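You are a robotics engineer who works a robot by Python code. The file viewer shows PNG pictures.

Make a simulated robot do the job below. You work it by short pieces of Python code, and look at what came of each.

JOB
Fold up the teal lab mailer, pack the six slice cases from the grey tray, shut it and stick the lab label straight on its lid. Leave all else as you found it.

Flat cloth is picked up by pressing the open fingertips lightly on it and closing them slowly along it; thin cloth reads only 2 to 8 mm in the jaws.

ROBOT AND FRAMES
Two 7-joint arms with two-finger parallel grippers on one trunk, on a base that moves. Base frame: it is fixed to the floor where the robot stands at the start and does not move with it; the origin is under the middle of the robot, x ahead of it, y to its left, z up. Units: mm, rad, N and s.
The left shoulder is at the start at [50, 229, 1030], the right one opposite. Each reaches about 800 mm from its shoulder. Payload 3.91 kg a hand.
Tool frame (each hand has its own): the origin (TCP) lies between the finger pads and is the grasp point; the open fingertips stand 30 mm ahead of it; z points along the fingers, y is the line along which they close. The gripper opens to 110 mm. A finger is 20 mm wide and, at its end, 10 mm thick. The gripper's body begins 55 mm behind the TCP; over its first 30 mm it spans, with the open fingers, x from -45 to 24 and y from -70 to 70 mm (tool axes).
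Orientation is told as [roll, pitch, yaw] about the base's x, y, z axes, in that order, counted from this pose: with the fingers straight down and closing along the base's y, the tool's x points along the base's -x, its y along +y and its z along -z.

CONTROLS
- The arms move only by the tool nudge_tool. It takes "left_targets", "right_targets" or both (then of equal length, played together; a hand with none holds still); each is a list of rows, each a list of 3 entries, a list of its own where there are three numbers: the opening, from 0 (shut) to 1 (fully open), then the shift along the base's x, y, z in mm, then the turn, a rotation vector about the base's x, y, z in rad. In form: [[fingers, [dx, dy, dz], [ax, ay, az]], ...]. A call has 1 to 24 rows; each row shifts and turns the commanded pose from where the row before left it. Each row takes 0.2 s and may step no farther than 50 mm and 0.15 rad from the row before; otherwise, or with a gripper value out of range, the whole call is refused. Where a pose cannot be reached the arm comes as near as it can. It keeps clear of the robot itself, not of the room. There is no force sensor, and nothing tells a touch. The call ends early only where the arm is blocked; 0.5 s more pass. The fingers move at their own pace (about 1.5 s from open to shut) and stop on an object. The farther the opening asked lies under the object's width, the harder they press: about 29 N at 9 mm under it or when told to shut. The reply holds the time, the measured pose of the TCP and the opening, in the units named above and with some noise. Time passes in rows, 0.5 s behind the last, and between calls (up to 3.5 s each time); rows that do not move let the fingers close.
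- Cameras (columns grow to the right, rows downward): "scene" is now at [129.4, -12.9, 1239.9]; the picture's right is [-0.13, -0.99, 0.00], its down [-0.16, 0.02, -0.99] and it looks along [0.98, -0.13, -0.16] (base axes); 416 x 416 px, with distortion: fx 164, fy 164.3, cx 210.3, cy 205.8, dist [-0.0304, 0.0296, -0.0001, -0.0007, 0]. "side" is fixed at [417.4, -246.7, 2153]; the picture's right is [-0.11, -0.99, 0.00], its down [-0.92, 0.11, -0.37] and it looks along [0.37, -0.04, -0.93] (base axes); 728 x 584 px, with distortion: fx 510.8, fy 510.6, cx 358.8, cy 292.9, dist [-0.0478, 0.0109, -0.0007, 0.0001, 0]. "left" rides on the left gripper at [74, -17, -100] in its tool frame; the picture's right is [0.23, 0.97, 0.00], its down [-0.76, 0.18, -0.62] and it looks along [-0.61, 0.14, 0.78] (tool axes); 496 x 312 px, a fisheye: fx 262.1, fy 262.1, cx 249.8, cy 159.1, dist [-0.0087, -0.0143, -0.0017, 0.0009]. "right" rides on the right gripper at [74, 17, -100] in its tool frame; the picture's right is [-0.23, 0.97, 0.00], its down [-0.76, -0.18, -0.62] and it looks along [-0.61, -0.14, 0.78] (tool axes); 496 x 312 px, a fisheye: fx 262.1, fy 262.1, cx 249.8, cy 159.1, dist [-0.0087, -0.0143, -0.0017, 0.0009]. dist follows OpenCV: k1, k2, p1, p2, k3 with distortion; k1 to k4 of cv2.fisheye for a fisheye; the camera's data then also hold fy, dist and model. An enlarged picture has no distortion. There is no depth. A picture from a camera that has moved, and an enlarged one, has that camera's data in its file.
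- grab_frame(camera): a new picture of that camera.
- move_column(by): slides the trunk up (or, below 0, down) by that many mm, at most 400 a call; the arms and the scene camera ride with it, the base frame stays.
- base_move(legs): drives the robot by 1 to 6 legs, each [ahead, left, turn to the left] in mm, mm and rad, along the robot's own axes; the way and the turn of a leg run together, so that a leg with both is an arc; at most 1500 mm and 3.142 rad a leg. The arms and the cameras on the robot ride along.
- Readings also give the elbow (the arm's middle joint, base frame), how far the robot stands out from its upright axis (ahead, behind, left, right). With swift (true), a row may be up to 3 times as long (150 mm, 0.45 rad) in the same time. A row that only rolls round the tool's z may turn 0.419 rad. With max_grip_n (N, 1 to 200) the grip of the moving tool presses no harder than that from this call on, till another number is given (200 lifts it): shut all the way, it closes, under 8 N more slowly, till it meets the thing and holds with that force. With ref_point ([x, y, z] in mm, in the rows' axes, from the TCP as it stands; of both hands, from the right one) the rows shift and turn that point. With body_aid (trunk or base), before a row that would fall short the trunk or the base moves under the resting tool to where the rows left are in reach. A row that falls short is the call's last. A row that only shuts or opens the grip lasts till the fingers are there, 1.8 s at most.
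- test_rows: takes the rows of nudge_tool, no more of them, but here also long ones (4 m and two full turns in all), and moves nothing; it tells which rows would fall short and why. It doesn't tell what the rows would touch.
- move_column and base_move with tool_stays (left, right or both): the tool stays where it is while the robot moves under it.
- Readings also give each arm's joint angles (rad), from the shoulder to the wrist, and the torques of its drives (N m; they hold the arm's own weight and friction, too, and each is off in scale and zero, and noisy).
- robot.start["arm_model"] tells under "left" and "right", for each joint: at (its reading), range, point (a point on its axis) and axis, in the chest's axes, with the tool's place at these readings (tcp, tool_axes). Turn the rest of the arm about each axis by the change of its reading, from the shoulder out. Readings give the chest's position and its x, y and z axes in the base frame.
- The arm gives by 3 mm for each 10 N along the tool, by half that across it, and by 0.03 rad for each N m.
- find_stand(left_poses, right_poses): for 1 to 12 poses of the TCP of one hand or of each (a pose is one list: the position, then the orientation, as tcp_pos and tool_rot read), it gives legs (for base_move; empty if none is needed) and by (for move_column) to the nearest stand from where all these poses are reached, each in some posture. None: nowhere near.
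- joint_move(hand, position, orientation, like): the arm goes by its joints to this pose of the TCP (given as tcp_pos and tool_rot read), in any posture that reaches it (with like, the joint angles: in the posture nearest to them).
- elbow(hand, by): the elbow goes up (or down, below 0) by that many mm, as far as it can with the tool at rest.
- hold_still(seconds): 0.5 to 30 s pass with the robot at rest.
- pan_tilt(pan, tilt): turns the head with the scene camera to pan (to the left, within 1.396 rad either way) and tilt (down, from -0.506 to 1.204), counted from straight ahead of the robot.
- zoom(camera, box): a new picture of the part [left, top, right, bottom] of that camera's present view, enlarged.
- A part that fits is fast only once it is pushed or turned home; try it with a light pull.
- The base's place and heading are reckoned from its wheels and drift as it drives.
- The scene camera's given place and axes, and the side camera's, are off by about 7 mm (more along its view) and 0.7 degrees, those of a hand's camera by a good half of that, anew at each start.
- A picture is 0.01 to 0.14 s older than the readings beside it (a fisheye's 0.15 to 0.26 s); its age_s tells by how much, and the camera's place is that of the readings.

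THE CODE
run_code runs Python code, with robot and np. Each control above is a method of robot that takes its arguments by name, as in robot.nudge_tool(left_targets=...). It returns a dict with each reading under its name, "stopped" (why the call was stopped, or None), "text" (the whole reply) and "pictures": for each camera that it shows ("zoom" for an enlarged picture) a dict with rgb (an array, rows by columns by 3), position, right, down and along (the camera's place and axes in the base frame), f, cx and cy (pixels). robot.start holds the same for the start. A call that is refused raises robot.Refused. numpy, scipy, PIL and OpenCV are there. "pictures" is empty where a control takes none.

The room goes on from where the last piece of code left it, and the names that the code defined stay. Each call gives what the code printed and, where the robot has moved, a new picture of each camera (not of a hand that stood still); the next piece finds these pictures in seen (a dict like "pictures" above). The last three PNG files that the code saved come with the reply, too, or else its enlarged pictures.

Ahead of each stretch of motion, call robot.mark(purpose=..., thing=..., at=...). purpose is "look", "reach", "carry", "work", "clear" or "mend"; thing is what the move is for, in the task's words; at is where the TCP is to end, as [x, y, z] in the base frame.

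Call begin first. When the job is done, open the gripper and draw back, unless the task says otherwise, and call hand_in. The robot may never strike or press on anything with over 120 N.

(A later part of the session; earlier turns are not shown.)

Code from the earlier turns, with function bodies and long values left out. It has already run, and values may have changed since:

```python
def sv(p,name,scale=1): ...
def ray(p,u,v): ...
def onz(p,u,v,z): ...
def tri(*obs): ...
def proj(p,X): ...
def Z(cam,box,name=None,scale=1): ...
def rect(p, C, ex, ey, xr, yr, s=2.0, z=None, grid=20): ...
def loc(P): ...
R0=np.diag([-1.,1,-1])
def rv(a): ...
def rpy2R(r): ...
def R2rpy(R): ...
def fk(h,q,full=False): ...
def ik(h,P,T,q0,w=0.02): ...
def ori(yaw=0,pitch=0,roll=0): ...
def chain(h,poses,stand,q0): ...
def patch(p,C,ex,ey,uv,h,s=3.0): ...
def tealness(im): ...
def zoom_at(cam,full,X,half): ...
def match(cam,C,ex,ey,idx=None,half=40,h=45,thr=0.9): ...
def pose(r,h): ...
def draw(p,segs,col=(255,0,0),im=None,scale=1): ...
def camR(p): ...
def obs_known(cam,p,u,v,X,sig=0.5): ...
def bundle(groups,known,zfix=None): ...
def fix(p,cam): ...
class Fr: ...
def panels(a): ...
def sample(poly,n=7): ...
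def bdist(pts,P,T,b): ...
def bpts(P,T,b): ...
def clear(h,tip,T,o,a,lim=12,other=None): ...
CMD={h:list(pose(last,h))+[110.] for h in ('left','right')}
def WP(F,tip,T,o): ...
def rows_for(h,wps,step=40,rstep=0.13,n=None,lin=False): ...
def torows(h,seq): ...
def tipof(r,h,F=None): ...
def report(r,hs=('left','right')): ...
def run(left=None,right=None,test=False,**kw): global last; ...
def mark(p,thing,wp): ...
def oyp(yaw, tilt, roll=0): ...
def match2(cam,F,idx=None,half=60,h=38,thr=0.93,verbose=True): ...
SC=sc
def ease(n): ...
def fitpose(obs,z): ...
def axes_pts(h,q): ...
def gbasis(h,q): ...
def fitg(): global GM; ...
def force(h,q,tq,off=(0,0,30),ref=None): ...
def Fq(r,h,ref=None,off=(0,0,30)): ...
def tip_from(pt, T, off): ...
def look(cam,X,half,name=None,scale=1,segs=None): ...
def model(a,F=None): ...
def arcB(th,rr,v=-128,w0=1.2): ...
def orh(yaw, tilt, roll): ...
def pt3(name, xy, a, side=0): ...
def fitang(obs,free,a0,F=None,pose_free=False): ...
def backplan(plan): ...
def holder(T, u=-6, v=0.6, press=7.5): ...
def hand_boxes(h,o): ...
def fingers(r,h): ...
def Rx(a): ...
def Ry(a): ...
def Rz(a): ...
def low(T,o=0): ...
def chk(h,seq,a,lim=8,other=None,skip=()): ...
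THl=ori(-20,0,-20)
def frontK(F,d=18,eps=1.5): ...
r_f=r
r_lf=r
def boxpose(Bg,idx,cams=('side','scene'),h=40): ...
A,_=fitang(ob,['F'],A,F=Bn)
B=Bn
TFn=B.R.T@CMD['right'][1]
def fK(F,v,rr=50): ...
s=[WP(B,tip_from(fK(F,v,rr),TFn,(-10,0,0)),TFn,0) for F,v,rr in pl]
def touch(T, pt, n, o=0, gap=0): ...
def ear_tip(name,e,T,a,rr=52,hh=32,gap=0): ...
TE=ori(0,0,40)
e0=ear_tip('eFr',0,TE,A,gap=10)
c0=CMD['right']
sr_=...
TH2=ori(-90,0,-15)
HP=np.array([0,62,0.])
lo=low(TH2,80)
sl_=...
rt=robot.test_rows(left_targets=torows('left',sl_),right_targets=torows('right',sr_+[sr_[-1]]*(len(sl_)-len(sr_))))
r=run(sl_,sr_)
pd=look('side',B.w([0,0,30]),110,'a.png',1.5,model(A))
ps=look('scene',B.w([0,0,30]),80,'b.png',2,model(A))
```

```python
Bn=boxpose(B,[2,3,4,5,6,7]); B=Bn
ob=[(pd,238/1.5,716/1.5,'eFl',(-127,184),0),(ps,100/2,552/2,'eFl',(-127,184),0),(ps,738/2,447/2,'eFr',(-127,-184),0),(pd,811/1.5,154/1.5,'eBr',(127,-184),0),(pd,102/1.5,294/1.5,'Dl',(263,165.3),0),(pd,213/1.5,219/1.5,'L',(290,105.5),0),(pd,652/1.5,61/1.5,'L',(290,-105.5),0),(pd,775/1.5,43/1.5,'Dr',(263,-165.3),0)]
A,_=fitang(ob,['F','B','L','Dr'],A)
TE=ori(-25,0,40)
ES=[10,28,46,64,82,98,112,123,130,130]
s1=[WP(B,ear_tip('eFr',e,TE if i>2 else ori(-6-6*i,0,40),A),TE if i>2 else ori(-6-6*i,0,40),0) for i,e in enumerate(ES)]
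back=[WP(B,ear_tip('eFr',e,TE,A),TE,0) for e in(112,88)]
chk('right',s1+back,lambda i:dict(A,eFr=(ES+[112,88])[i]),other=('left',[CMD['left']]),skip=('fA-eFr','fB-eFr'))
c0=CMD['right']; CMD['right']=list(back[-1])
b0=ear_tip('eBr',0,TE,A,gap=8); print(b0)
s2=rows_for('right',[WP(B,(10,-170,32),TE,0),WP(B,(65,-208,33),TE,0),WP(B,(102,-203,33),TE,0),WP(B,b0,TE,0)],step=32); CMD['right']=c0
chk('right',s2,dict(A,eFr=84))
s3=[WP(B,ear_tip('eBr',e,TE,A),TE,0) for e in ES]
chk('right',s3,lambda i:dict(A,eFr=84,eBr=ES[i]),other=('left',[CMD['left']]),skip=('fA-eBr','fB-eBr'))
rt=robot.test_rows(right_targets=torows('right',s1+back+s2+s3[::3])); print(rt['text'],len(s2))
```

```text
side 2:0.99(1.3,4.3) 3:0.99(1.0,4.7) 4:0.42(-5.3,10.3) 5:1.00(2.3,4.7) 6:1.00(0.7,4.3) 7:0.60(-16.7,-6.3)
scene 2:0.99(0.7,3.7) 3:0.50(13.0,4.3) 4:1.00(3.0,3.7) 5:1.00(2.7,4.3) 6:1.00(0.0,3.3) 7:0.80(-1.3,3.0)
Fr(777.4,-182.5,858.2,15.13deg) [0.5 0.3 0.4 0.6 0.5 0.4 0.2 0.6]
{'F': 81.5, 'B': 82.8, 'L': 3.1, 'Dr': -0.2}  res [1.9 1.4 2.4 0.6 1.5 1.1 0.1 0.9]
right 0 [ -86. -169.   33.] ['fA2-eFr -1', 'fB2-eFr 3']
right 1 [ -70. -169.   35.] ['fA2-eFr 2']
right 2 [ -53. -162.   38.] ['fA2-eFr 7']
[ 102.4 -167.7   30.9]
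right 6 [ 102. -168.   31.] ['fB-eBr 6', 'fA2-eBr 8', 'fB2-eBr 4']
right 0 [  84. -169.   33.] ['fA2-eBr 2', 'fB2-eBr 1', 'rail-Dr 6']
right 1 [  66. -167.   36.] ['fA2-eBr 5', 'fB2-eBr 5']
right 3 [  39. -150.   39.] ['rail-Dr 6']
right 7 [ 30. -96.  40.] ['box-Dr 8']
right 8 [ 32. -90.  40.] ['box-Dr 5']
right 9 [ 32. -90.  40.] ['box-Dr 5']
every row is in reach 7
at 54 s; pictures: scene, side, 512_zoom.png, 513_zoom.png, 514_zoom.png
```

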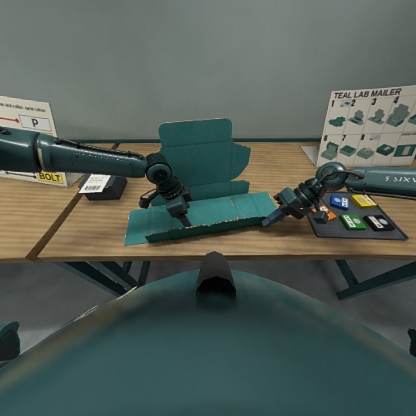

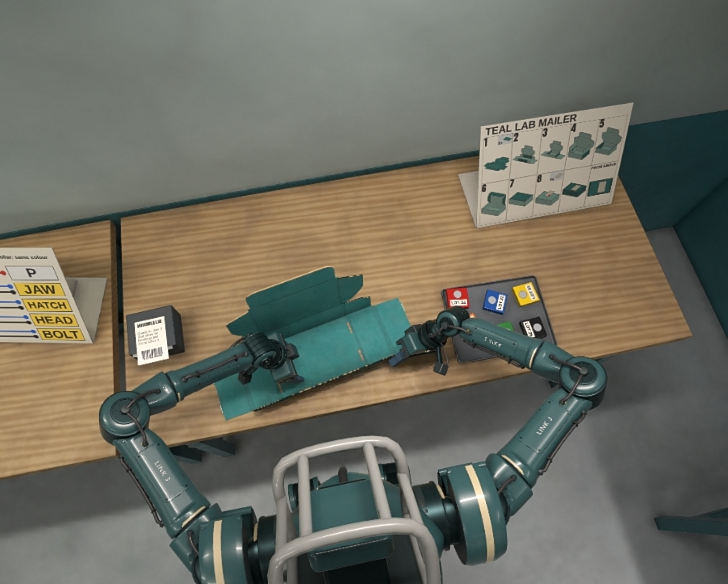

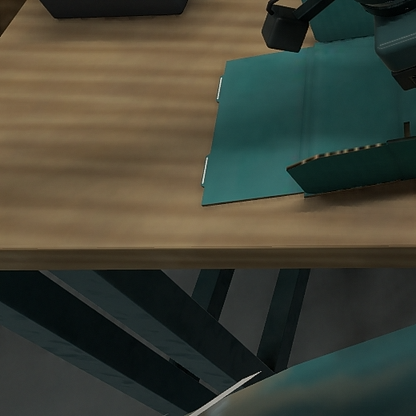

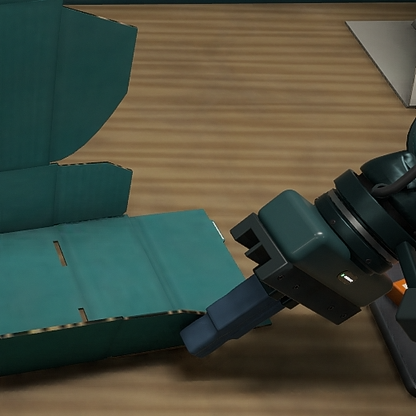

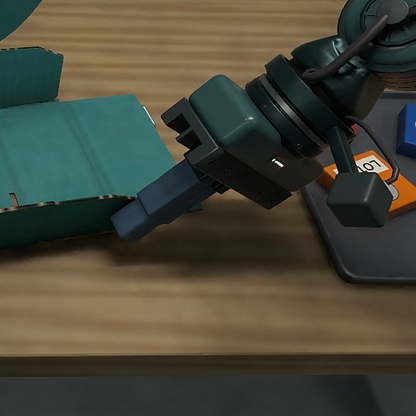

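```python
TE2=ori(-22,3,47)
b0=ear_tip('eBr',0,TE2,A,gap=8)
c0=CMD['right']; CMD['right']=list(back[-1])
s2=rows_for('right',[WP(B,(10,-170,32),ori(-24,1,43),0),WP(B,(65,-210,32),TE2,0),WP(B,(103,-205,32),TE2,0),WP(B,b0,TE2,0)],step=32); CMD['right']=c0
chk('right',s2,dict(A,eFr=84))
mark('work','front right ear: fold in',s1[-1])
r=run(None,s1+back)
mark('reach','back right ear',s2[-1])
r=run(None,s2)
A['eFr']=86
pd=look('side',B.w([0,-100,30]),70,'a.png',1.5,model(A))
```

```text
right 6 [ 102. -168.   31.] ['fA-eBr 7', 'fB-eBr 5', 'fA2-eBr 6', 'fB2-eBr 4']
t 56.5 rows 12
left tip [-1.1 58.4  7.5] err [0.7 0.6 7.9] rot err [-0.  -0.2 -0.3] open 80.2 q [1.71, 0.56, -2.07, 1.77, 1.68, -0.88, -0.24] elb [-75. 376. 346.] tq [7.89, -0.73, 1.8, -0.9, -0.34, -0.25, 0.12]
right tip [ -30.6 -127.    42.8] err [-1.4  1.2  1.4] rot err [ 0.1 -0.1 -0.1] open 0.0 q [1.66, 0.77, -2.04, 1.6, -0.76, 0.87, -2.5] elb [-268. -411.  325.] tq [14.91, -0.56, 6.72, -0.86, 0.31, -0.26, -0.13]
t 58.4 rows 7
left tip [-1.1 58.4  7.5] err [0.7 0.6 7.9] rot err [-0.  -0.2 -0.3] open 80.2 q [1.7, 0.56, -2.07, 1.76, 1.67, -0.87, -0.24] elb [-78. 377. 348.] tq [8.27, -0.56, 2.04, -0.75, -0.23, -0.14, 0.07]
right tip [ 101.  -168.2   33.7] err [-1.  -0.5  2.7] rot err [-0.1 -0.1  0.2] open 0.0 q [1.41, 0.41, -1.8, 0.67, -0.57, 1.27, -2.94] elb [-199. -328.  269.] tq [18.43, 0.38, 4.86, -0.81, 0.58, -0.09, -0.07]
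at 58 s; pictures: scene, right, side, a.png
```

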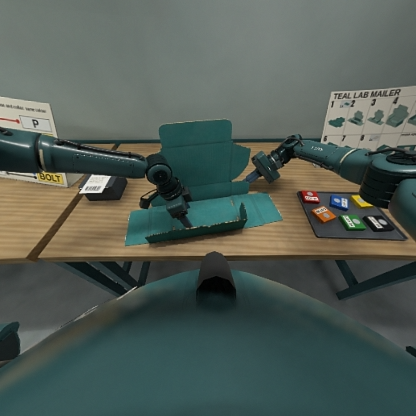

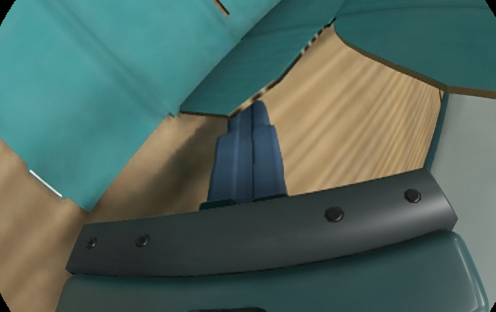

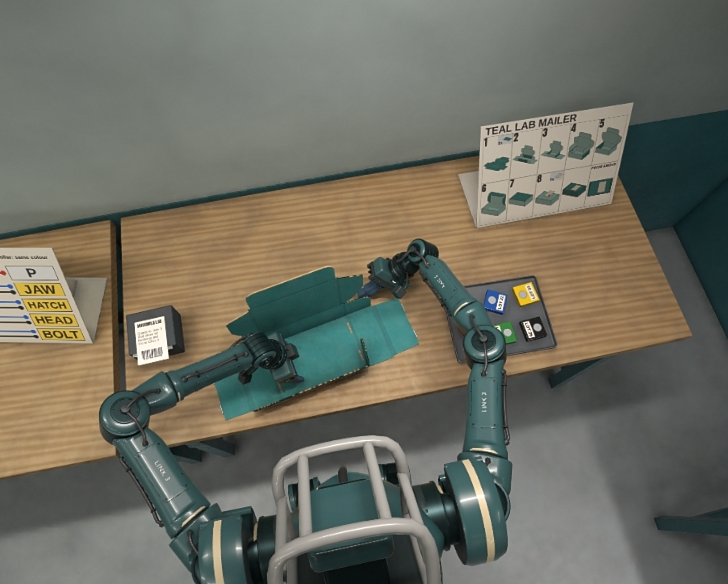

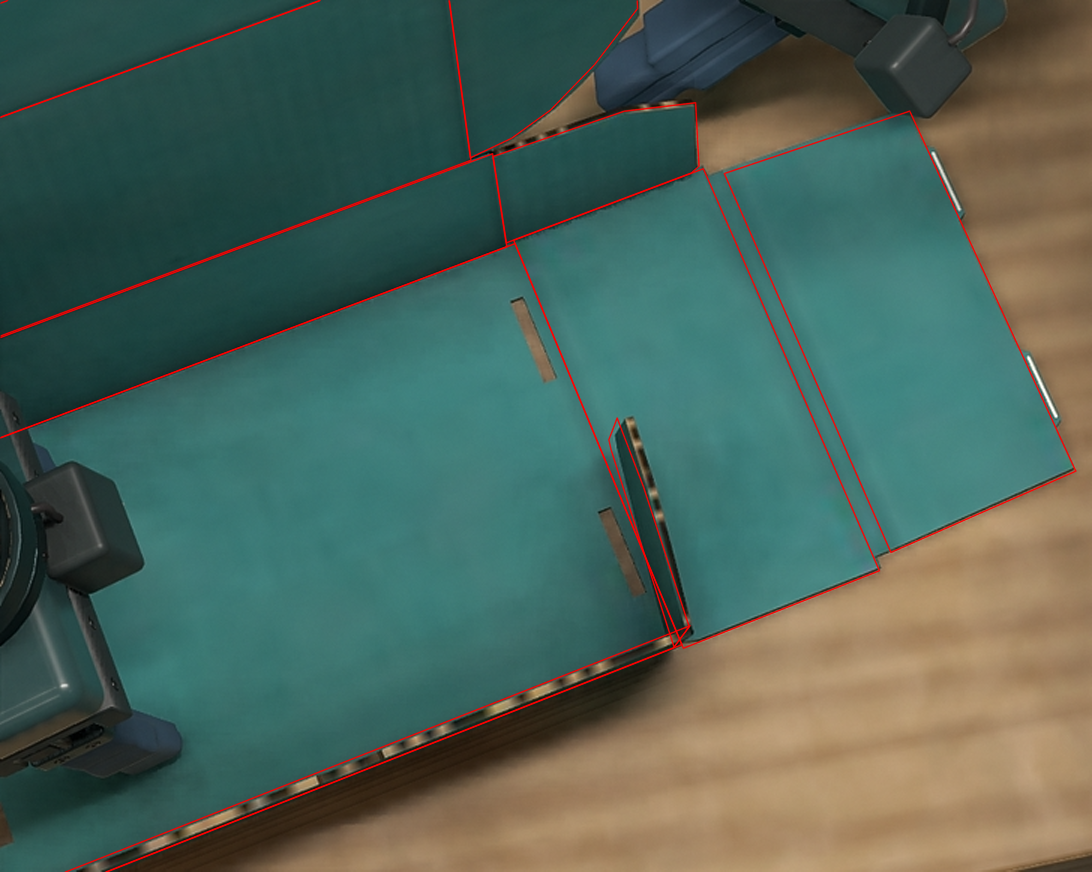

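```python
A['eFr']=83
ES=[10,28,46,64,82,98,112,124,133,133]
s3=[WP(B,ear_tip('eBr',e,TE2,A),TE2,0) for e in ES]
back=[WP(B,ear_tip('eBr',e,TE2,A),TE2,0) for e in(114,90)]
chk('right',s3+back,lambda i:dict(A,eBr=(ES+[114,90])[i]),other=('left',[CMD['left']]),skip=('fA-eBr','fB-eBr'))
def ors(sg,yaw,pitch,tilt): # side-wall hand; sg=-1 right, +1 left. tilt: top leans outward
    return Rx(-sg*tilt)@Rz(-sg*yaw)@Ry(pitch)@R0
def padA(sg,p,T,o,x=-10): return tip_from(p,T,(x,sg*o/2,0))
def side_contact(sg,u=8,T=None):
    T=ors(sg,3,0,3.5)
    return T,[WP(B,padA(sg,(u,sg*v,w),T,110),T,110) for v,w in[(273,8),(272,1),(269,-1.3),(265,-1.3),(261,-1.3)]]
LIFT=[(2.5,143.3,4.5,3,6),(9,142.3,7,1.5,12),(19,140.5,10,0,18),(31,138.5,13,-2,22),(43,136,16,-3,22),(55,132,18,-3,20),(67,127,18,-3,16),(79,124,17,-2,12)]
def side_lift(sg,u=8):
    s=[]
    for (th,rr,tl,yw,pt),o in zip(LIFT,[110,110,110,110,100,88,76,64]):
        T=ors(sg,yw,pt,tl); t=np.radians(th); s.append(WP(B,padA(sg,(u,sg*(117.9+rr*np.cos(t)),rr*np.sin(t)),T,o),T,o))
    return s
T3,sc_=side_contact(-1)
c0=CMD['right']; CMD['right']=list(back[-1])
s4=rows_for('right',[WP(B,(28,-165,48),ori(-19,3,42),10),WP(B,(12,-205,52),ori(-8,1,22),65),WP(B,padA(-1,(8,-273,24),T3,110),T3,110)]); CMD['right']=c0
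chk('right',s4+sc_,dict(A,eBr=85),skip=('table',))
rt=robot.test_rows(right_targets=torows('right',s3[1::3]+back[1:]+s4+sc_[2::2]+side_lift(-1))); print(rt['text'],len(s4))
```

```text
right 0 [  84. -169.   33.] ['fA2-eBr 1', 'fB2-eBr 1']
right 1 [  66. -167.   36.] ['fA2-eBr 5', 'fB2-eBr 5']
right 9 [  -5. -218.    4.] ['fA-Or 5', 'fB-Ir 6']
right 10 [  -5. -215.    2.] ['fA-Or 3', 'fB-Ir 3']
right 11 [  -5. -211.    2.] ['fA-Or 2', 'fB-Ir -1']
right 12 [  -5. -207.    2.] ['fA-Or 2', 'fB-Ir -4']
every row is in reach 8
at 58 s; pictures: scene, side
```

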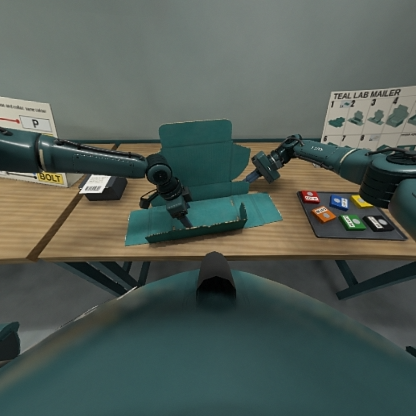

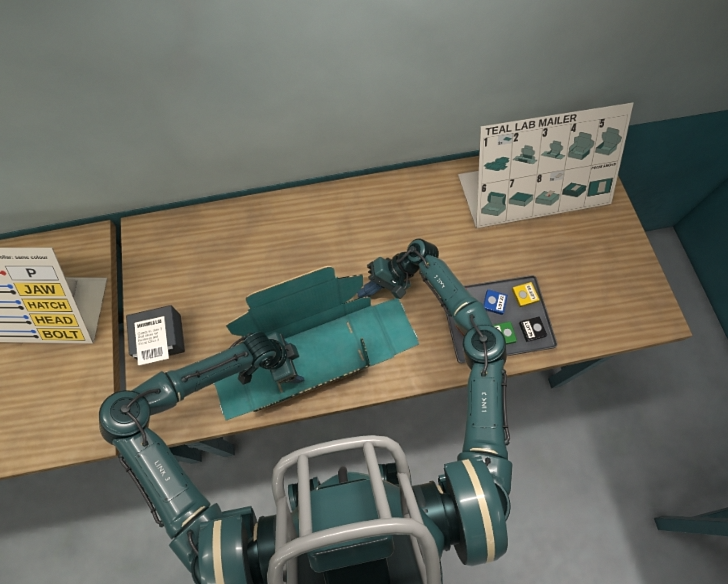

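```python
mark('work','back right ear: fold in',s3[-1])
r=run(None,s3+back)
mark('reach','right side wall',sc_[0])
r=run(None,s4+sc_[:1]); r_hov=r
A['eBr']=85
pd=look('side',B.w([0,-130,30]),75,'a.png',1.5,model(A))
pr=look('right',B.w([0,-265,3]),60,'b.png',1.5,model(A)+fingers(r,'right'))
```

```text
t 61.2 rows 12
left tip [-1.  58.8  7.5] err [0.8 1.1 7.9] rot err [ 0.1 -0.1  0. ] open 80.1 q [1.7, 0.56, -2.07, 1.76, 1.67, -0.87, -0.24] elb [-78. 377. 348.] tq [7.91, -1.28, 2.43, -1.03, -0.27, -0.04, -0.03]
right tip [  27.1 -125.8   41.5] err [-0.8 -0.3  1.1] rot err [-0.1 -0.2  0.2] open 0.0 q [1.46, 0.68, -1.82, 1.32, -0.7, 0.97, -2.7] elb [-252. -391.  289.] tq [16.38, 0.44, 6.8, -0.45, 0.5, -0.19, -0.09]
t 63.4 rows 9
left tip [-1.  58.8  7.5] err [0.8 1.1 7.9] rot err [ 0.1 -0.1  0. ] open 80.1 q [1.7, 0.56, -2.07, 1.76, 1.67, -0.87, -0.24] elb [-75. 375. 347.] tq [7.71, -1.14, 2.51, -1.06, -0.19, -0.05, -0.07]
right tip [  -4.3 -218.8   13. ] err [ 0.6 -0.1  1.7] rot err [-0.2 -0.   0.2] open 109.5 q [1.76, 0.6, -2.15, 1.53, -1.32, 1.09, -2.59] elb [-235. -377.  361.] tq [16.27, 0.26, 6.33, -1.48, -0.02, -0.21, -0.11]
at 63 s; pictures: scene, right, side, a.png, b.png
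```

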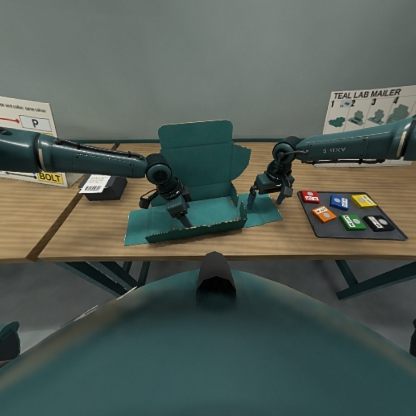

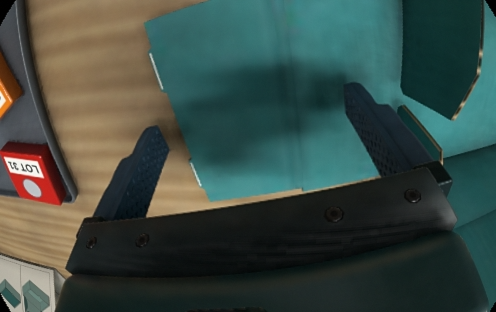

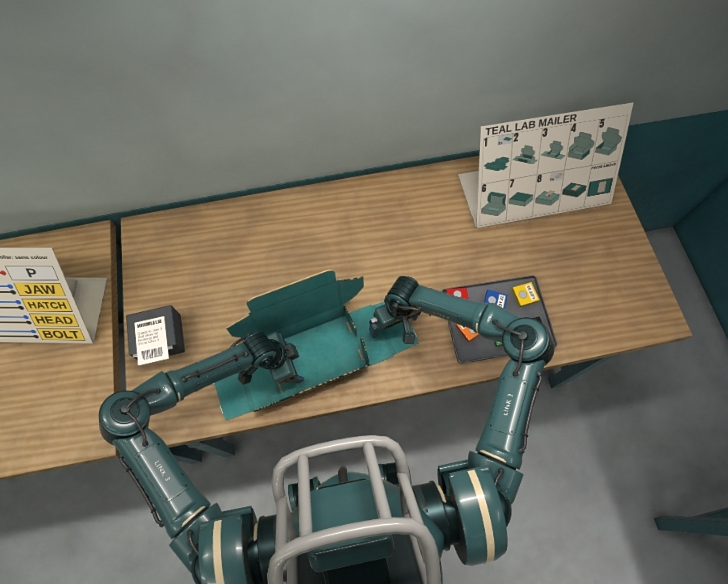

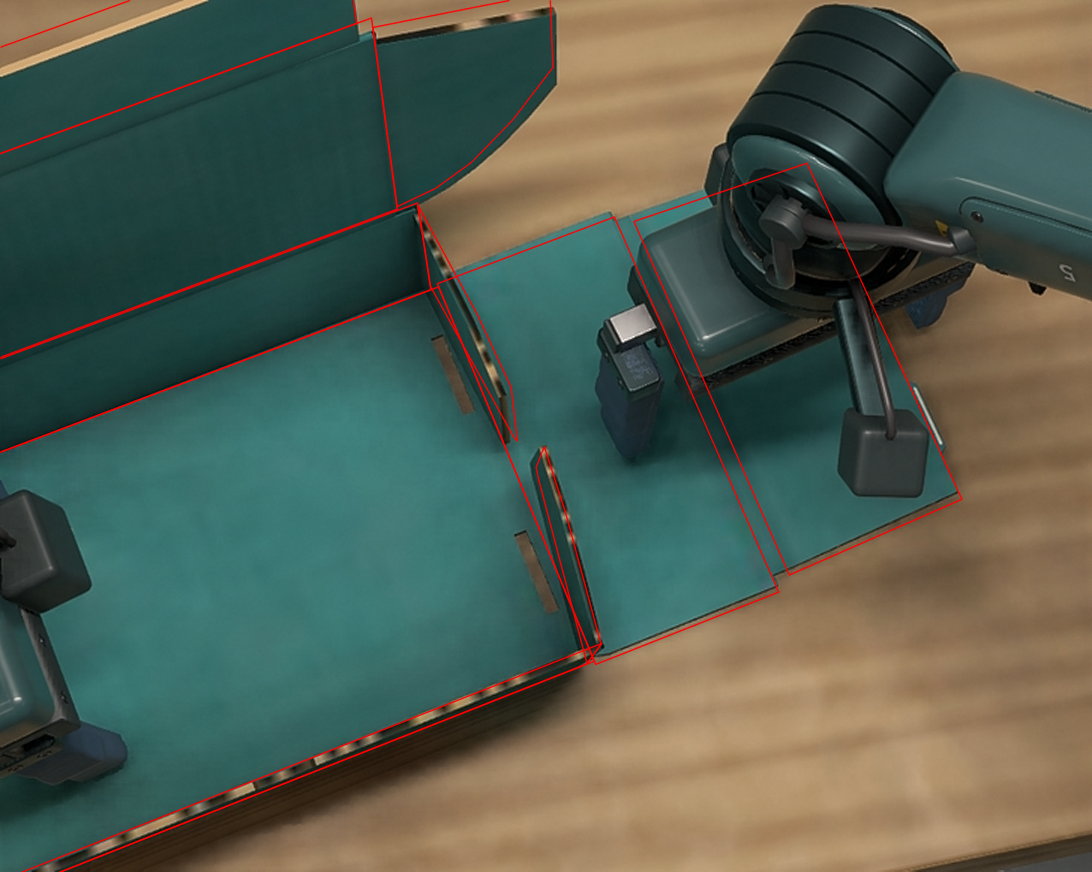

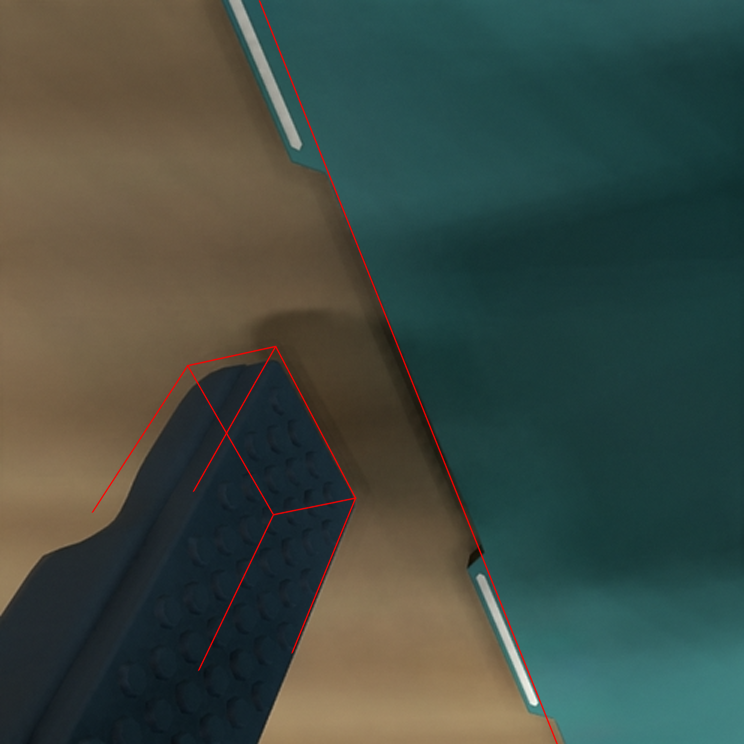

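```python
A.update(eBr=88,B=84,L=3.5)
sc2=[WP(B,padA(-1,(8,-v,w),T3,110),T3,110) for v,w in[(272,1),(269,-1.8),(265,-1.8),(261,-1.8)]]
mark('work','right side wall: fold up',sc2[-1])
r=run(None,sc2)
print(Fq(r,'left',r_hov),Fq(r,'right',r_hov,(0,-60,30)))
pr=look('right',B.w([0,-262,3]),42,'b.png',1.5)
pl_=look('scene',B.w([0,-220,10]),35,'a.png',2)
```

```text
t 64.5 rows 4
left tip [-1.  58.8  7.5] err [0.8 1.1 7.9] rot err [ 0.1 -0.1  0. ] open 80.1 q [1.7, 0.56, -2.07, 1.76, 1.67, -0.87, -0.24] elb [-74. 375. 346.] tq [8.22, -1.32, 2.51, -0.61, -0.17, -0.04, -0.02]
right tip [  -4.7 -211.     5.4] err [ 0.2 -4.3  3.9] rot err [-1.3  0.  -0. ] open 109.8 q [1.75, 0.57, -2.15, 1.53, -1.34, 1.08, -2.54] elb [-230. -369.  356.] tq [13.63, -2.56, 6.03, 0.7, 0.87, -1.02, -0.04]
[ 0.5 -0.  -1. ] [ 1.  -5.   5.3]
at 65 s; pictures: scene, right, side, b.png, a.png
```

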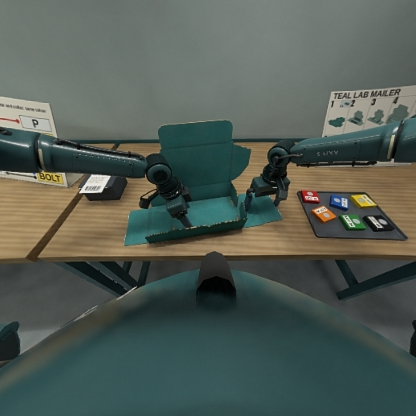

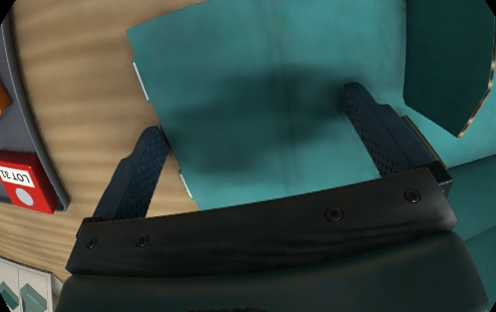

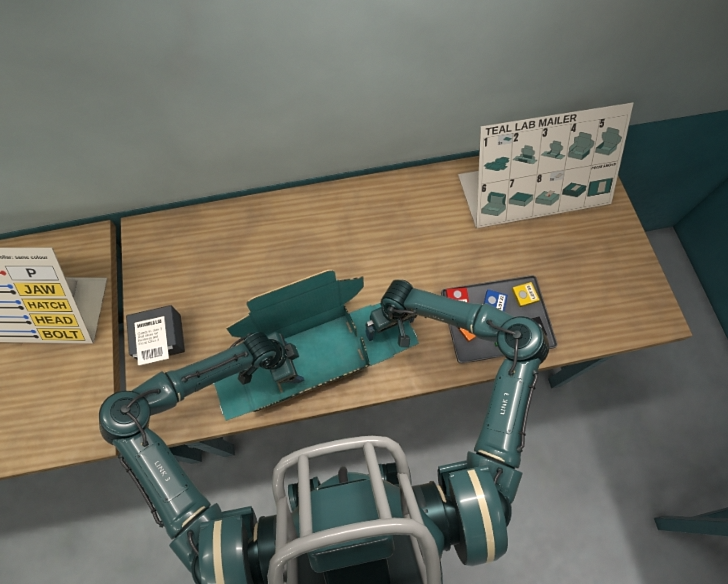

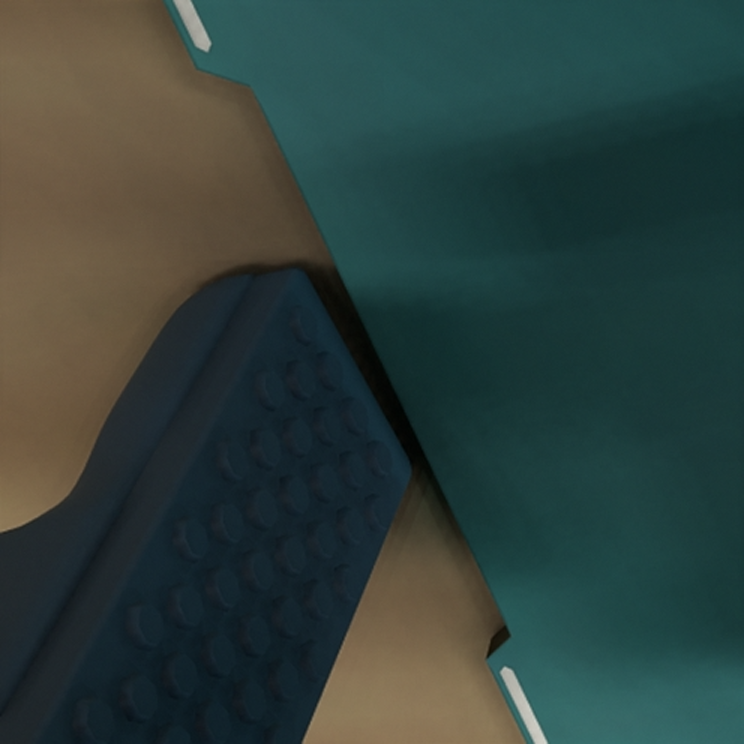

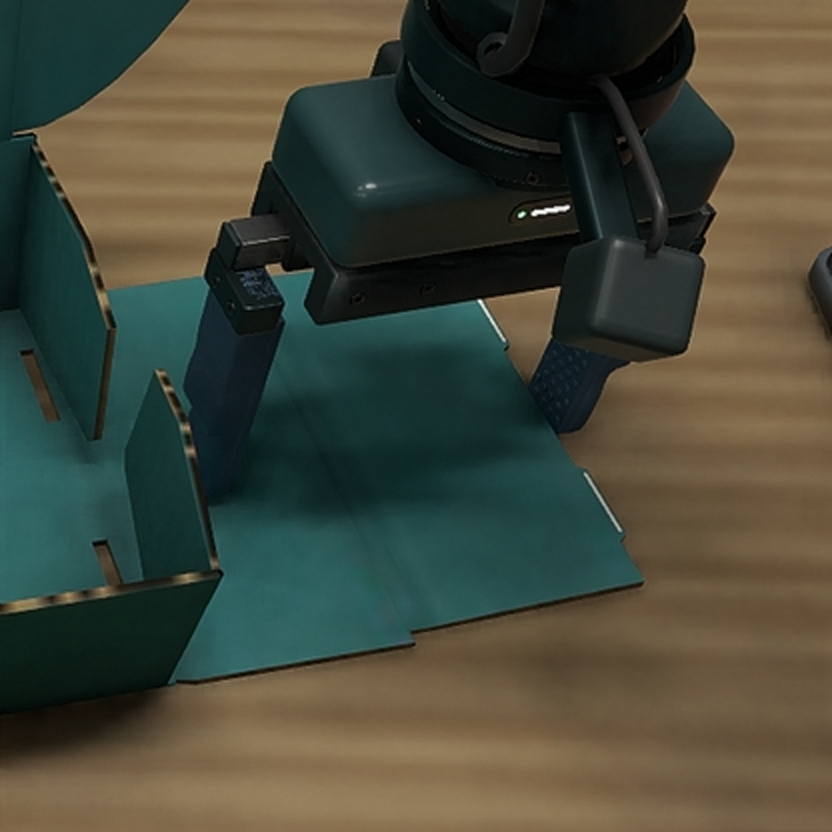

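```python
LIFT=[(2.5,139.8,4.5,3,6),(9,139.3,7,1.5,12),(19,138,10,0,18),(31,136.3,13,-2,22),(43,134,16,-3,22),(55,131,18,-3,20),(67,127,18,-3,16),(79,124,17,-2,12)]
s=[WP(B,padA(-1,(8,-257.5,-1.0),T3,110),T3,110)]*2+side_lift(-1)
chk('right',s[2:],lambda i:dict(A,Or=max(0,LIFT[i][0]-min(11,LIFT[i][0]/2)),Ir=min(24,LIFT[i][0])),other=('left',[CMD['left']]),skip=('table',))
mark('work','right side wall: fold up',s[-1])
r=run(None,s)
print(Fq(r,'left',r_hov),Fq(r,'right',r_hov,(0,-32,30)))
A.update(Or=67,Ir=24)
pr=look('right',B.w([0,-140,100]),110,'b.png',1.5,model(A))
ps=look('scene',B.w([0,-130,70]),55,'a.png',2,model(A))
```

```text
right 0 [  -5. -203.    9.] ['fB-Ir -5']
right 1 [  -3. -201.   26.] ['fB-Ir -5']
right 2 [  -2. -194.   51.] ['fA-eFr 5', 'fB-Ir -6']
right 3 [   1. -180.   79.] ['fB-Ir -5', 'fB2-Ir 7']
right 4 [   1. -166.  102.] ['fB-Ir -5', 'fB2-Ir 4']
right 5 [   1. -150.  118.] ['fB-Ir -4', 'fB2-Ir 2']
right 6 [   0. -130.  126.] ['fB-Ir -4', 'fB2-Ir 1']
right 7 [  -1. -110.  129.] ['fB-Ir -4', 'fB2-Ir 3']
t 67.0 rows 10
left tip [-2.4 58.4  7.9] err [-0.6  0.7  8.3] rot err [ 0.2 -0.1 -0. ] open 80.1 q [1.71, 0.56, -2.07, 1.77, 1.67, -0.88, -0.24] elb [-78. 377. 342.] tq [7.95, -1.23, 3.03, -0.73, -0.05, 0.16, -0.08]
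right tip [  -1.  -110.3  129.9] err [-0.4 -0.2  0.7] rot err [-0.4 -0.   0.1] open 63.7 q [1.95, 0.62, -2.01, 1.78, -1.28, 0.96, -2.23] elb [-250. -377.  408.] tq [14.47, -0.46, 6.67, -1.13, 0.05, -0.63, -0.07]
[ 0.4  0.9 -1. ] [ 0.4 -1.1  1.3]
at 67 s; pictures: scene, right, side, b.png, a.png
```

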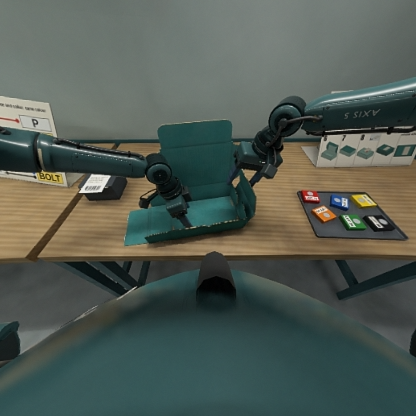

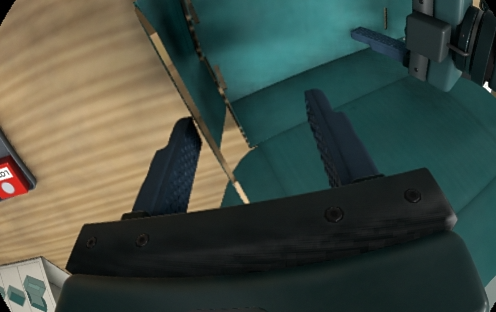

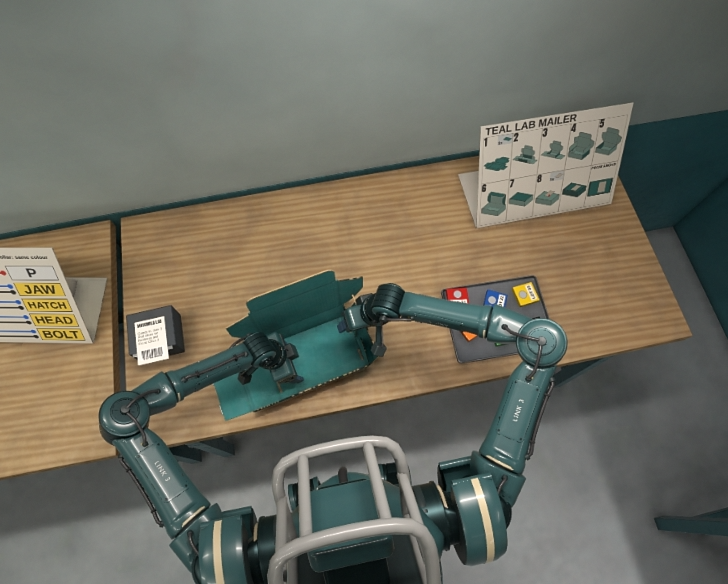

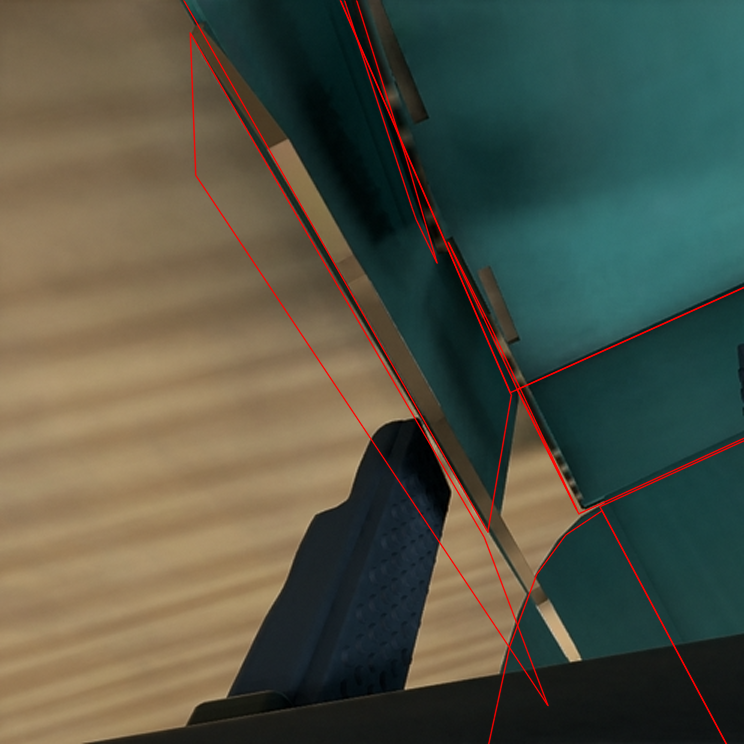

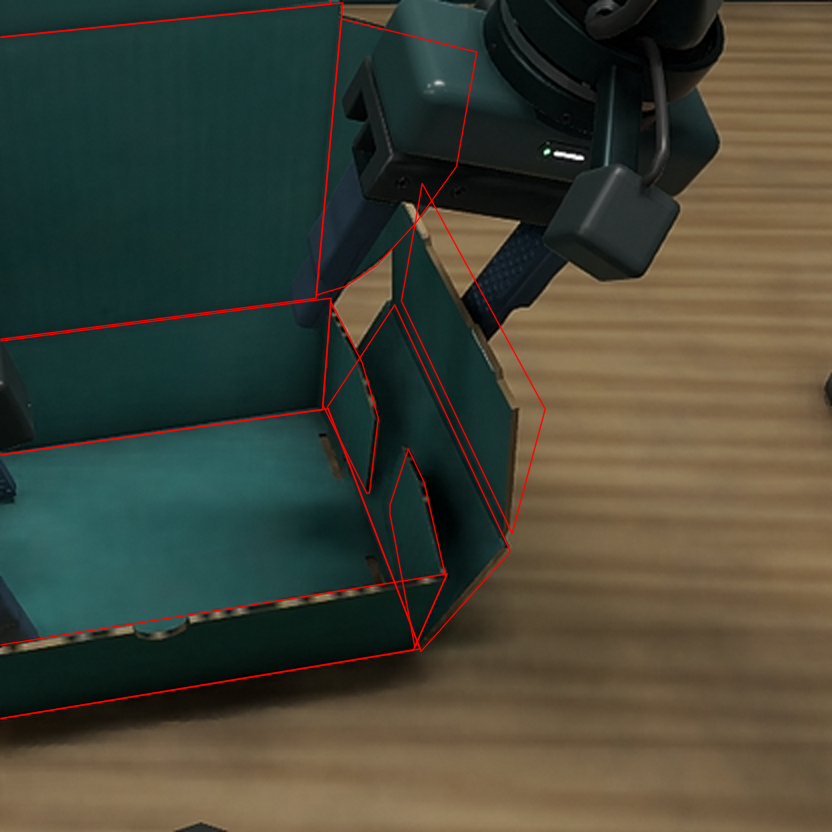

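```python
def inner_pt(sg,O,I,rr,u=0):
    n='l' if sg>0 else 'r'; a=dict(A); a['O'+n]=O; a['I'+n]=I
    p=pt3('I'+n,(0,sg*(192+rr/SC)),a,-1); p[0]=u; return p
ROLL=[(77,35,52,15,9,60),(86,38,51,13,6,54),(90,48,50,11,3,46),(90,62,50,9,1,38),(90,76,49,7,0,32),(90,88,48,4,0,26),(90,95,48,1,0,14)]
def roll_seq(sg):
    s=[]
    for O,I,rr,tl,pt,o in ROLL:
        T=ors(sg,0,pt,tl); s.append(WP(B,padA(sg,inner_pt(sg,O,I,rr,-2),T,o,x=0),T,o))
    return s
s=roll_seq(-1)
chk('right',s,lambda i:dict(A,Or=ROLL[i][0],Ir=ROLL[i][1],eFr=90,eBr=90),other=('left',[CMD['left']]))
mark('work','right side wall: roll over',s[-1])
r=run(None,s)
print(Fq(r,'left',r_hov),Fq(r,'right',r_hov,(0,-7,30)))
A.update(Or=90,Ir=95,eFr=90,eBr=90)
pr=look('right',B.w([0,-100,70]),130,'b.png',1.5,model(A))
ps=look('scene',B.w([0,-100,50]),50,'a.png',2,model(A))
pl_=look('left',B.w([0,-100,50]),90,'c.png',1.5)
```

```text
right 0 [ -2. -86. 133.] ['fB-Ir 1']
right 1 [ -2. -68. 128.] ['fB-Ir 0']
right 2 [ -2. -57. 117.] ['fB-Ir 0']
right 3 [ -2. -53. 106.] ['fB-Ir 0']
right 4 [ -2. -51.  93.] ['fB-Ir 0']
right 5 [ -2. -53.  81.] ['fA-Ir 4', 'fB-Ir -0']
right 6 [ -2. -58.  74.] ['fA-Ir 2', 'fB-Ir -1']
t 68.8 rows 7
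left tip [-2.4 58.4  7.9] err [-0.6  0.6  8.3] rot err [ 0.1 -0.1 -0. ] open 80.1 q [1.7, 0.56, -2.07, 1.76, 1.67, -0.88, -0.24] elb [-78. 377. 342.] tq [8.32, -1.3, 2.9, -0.66, -0.14, 0.03, 0.0]
right tip [ -2.9 -57.8  77. ] err [-0.9  0.6  2.8] rot err [-0.3 -0.1  0.1] open 14.0 q [1.87, 0.24, -2.06, 1.52, -1.22, 1.18, -2.2] elb [-183. -281.  403.] tq [15.24, 2.15, 4.09, -1.78, -0.32, 0.09, -0.09]
[ 0.4  0.2 -1.5] [-0.4  1.8  4. ]
at 69 s; pictures: scene, right, side, b.png, a.png, c.png
```

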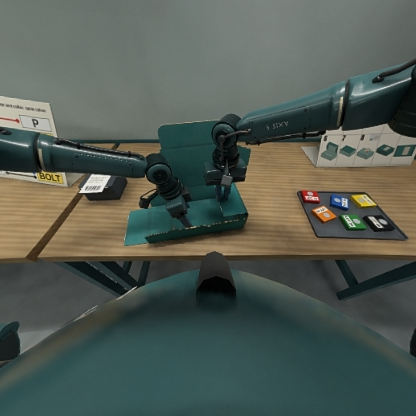

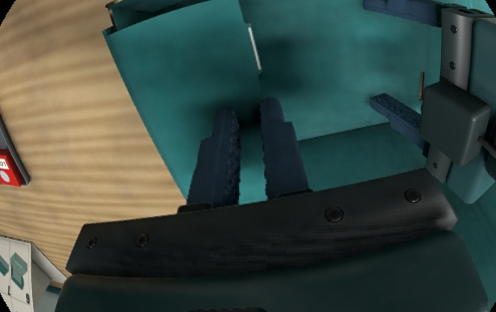

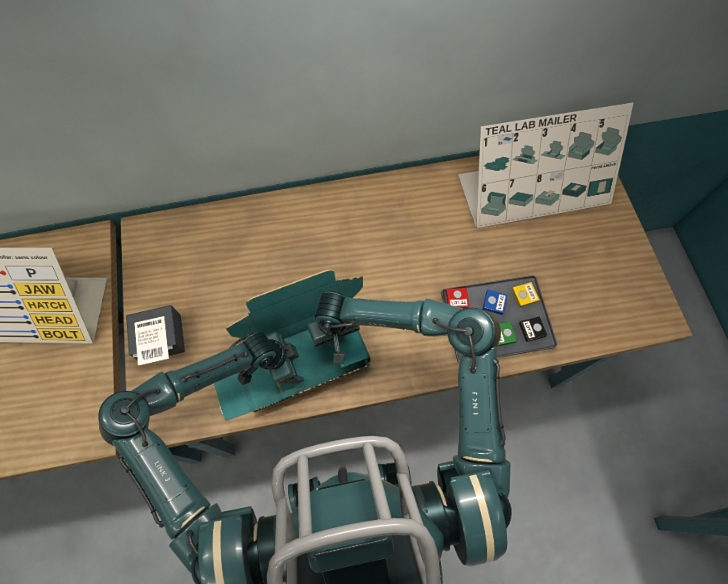

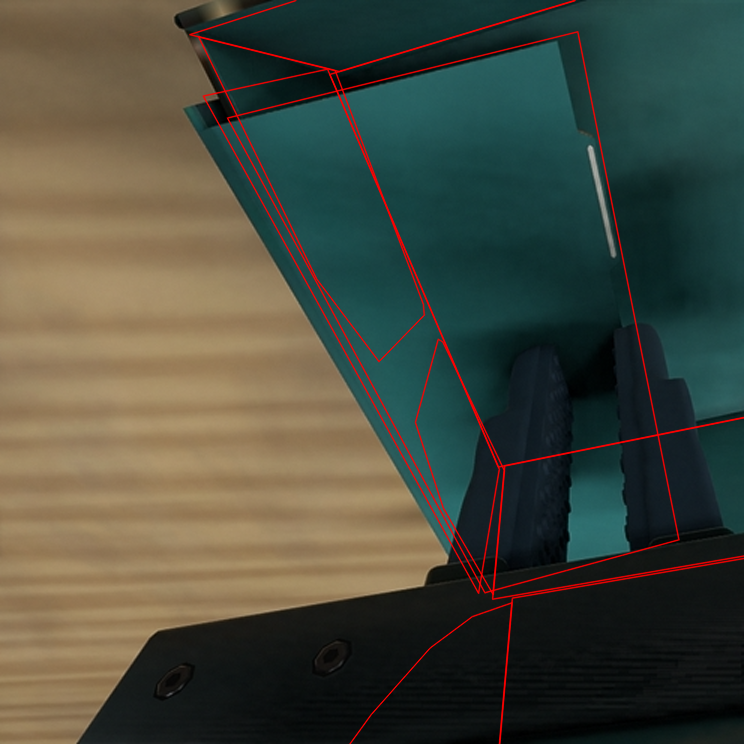

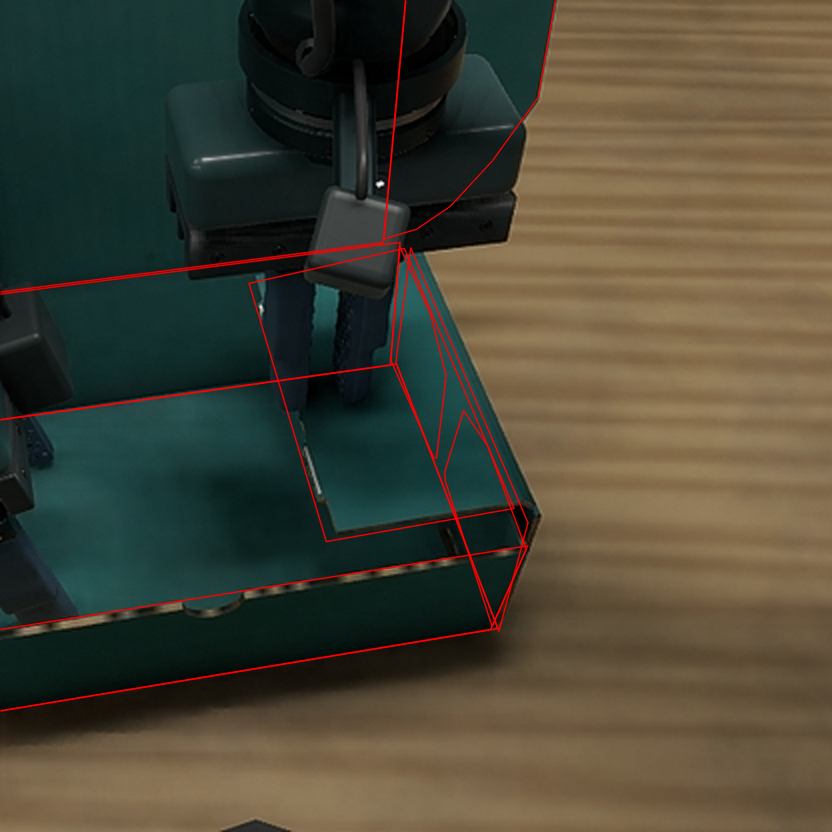

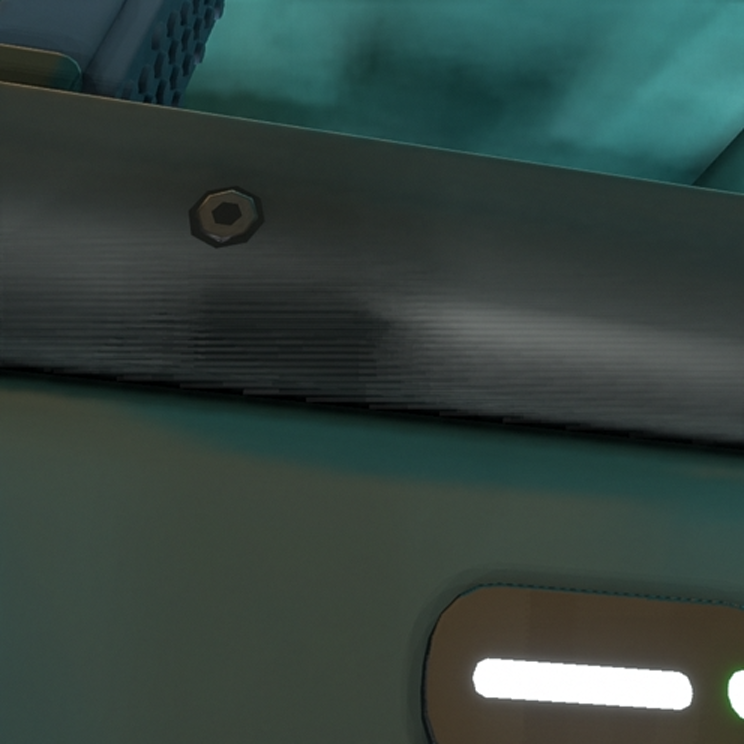

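```python
def padB(sg,p,T,o): return tip_from(p,T,(0,-sg*o/2,0))
def transfer_seq(sg):
    p=inner_pt(sg,90,95,50.5,-2)+[0,0,0.5]; s=[]
    for tl,o,k in[(0,3,0.4),(-5,0,1),(-8.5,0,1),(-8.5,14,1),(-8.5,28,1),(-8.5,42,1),(-8.5,56,1),(-8,68,1),(-7,70,1)]:
        T=ors(sg,0,0,tl); s.append(WP(B,padB(sg,p+[0,sg*(1-k)*-1,0],T,o),T,o))
    return s
def pinch_seq(sg,plan):
    s=[]
    for I,rr,tl,gap in plan:
        T=ors(sg,0,0,tl); p=inner_pt(sg,90,I,rr,-2); o=max(0,(119.4+gap)-sg*p[1])/np.cos(np.radians(tl)); s.append(WP(B,padB(sg,p,T,o),T,o))
    return s
PIN1=[(103,51,-5,10),(113,52,-3,8),(124,53,-1.5,6)]
s=transfer_seq(-1)+pinch_seq(-1,PIN1); print([round(x[2]) for x in s])
chk('right',s,lambda i:dict(A,Or=90,Ir=95 if i<9 else PIN1[i-9][0]),other=('left',[CMD['left']]))
mark('work','right side wall: roll over',s[-1])
r=run(None,s)
print(Fq(r,'left',r_hov),Fq(r,'right',r_hov,(0,30,30)))
A.update(Or=90,Ir=124)
pr=look('right',B.w([0,-100,70]),130,'b.png',1.5,model(A))
ps=look('scene',B.w([0,-100,50]),45,'a.png',2,model(A))
```

```text
[3, 0, 0, 14, 28, 42, 56, 68, 70, 67, 63, 58]
right 0 [ -2. -64.  74.] ['fA-Ir 1', 'fB-Ir -1']
right 1 [ -2. -63.  74.] ['fA-Ir 0', 'fB-Ir 0']
right 2 [ -2. -63.  74.] ['fA-Ir -0', 'fB-Ir 1']
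right 3 [ -2. -70.  75.] ['fA-Ir -0', 'fB-Ir 1']
right 4 [ -2. -77.  76.] ['fA-Ir -0', 'fB-Ir 2']
right 5 [ -2. -84.  77.] ['fA-Ir -0', 'fB-Ir 3']
right 6 [ -2. -91.  78.] ['fA-Ir -0', 'fB-Ir 6']
right 7 [ -2. -97.  79.] ['fA-Ir 0']
right 8 [ -2. -98.  79.] ['fA-Ir 0']
right 9 [ -2. -96.  69.] ['fA-Ir 0']
right 10 [ -2. -96.  59.] ['fA-Ir 1', 'fB-Or 7']
right 11 [ -2. -97.  48.] ['fA-Ir 0', 'fB-Or 5', 'fB2-Or 6']
t 71.7 rows 12
left tip [-2.4 58.4  7.9] err [-0.6  0.6  8.3] rot err [ 0.1 -0.1 -0. ] open 80.1 q [1.7, 0.56, -2.07, 1.76, 1.67, -0.88, -0.24] elb [-79. 377. 346.] tq [7.54, -1.68, 3.04, -0.84, -0.15, 0.07, -0.06]
right tip [ -2.7 -97.9  50.1] err [-0.7 -1.3  2.2] rot err [-0.1 -0.3  0.2] open 58.1 q [1.85, 0.29, -2.13, 1.54, -1.28, 1.14, -2.23] elb [-187. -295.  394.] tq [15.04, 0.27, 5.02, -2.07, -0.09, 0.11, -0.13]
[0.1 0.8 0. ] [0.6 0.5 3. ]
at 72 s; pictures: scene, right, side, b.png, a.png
```

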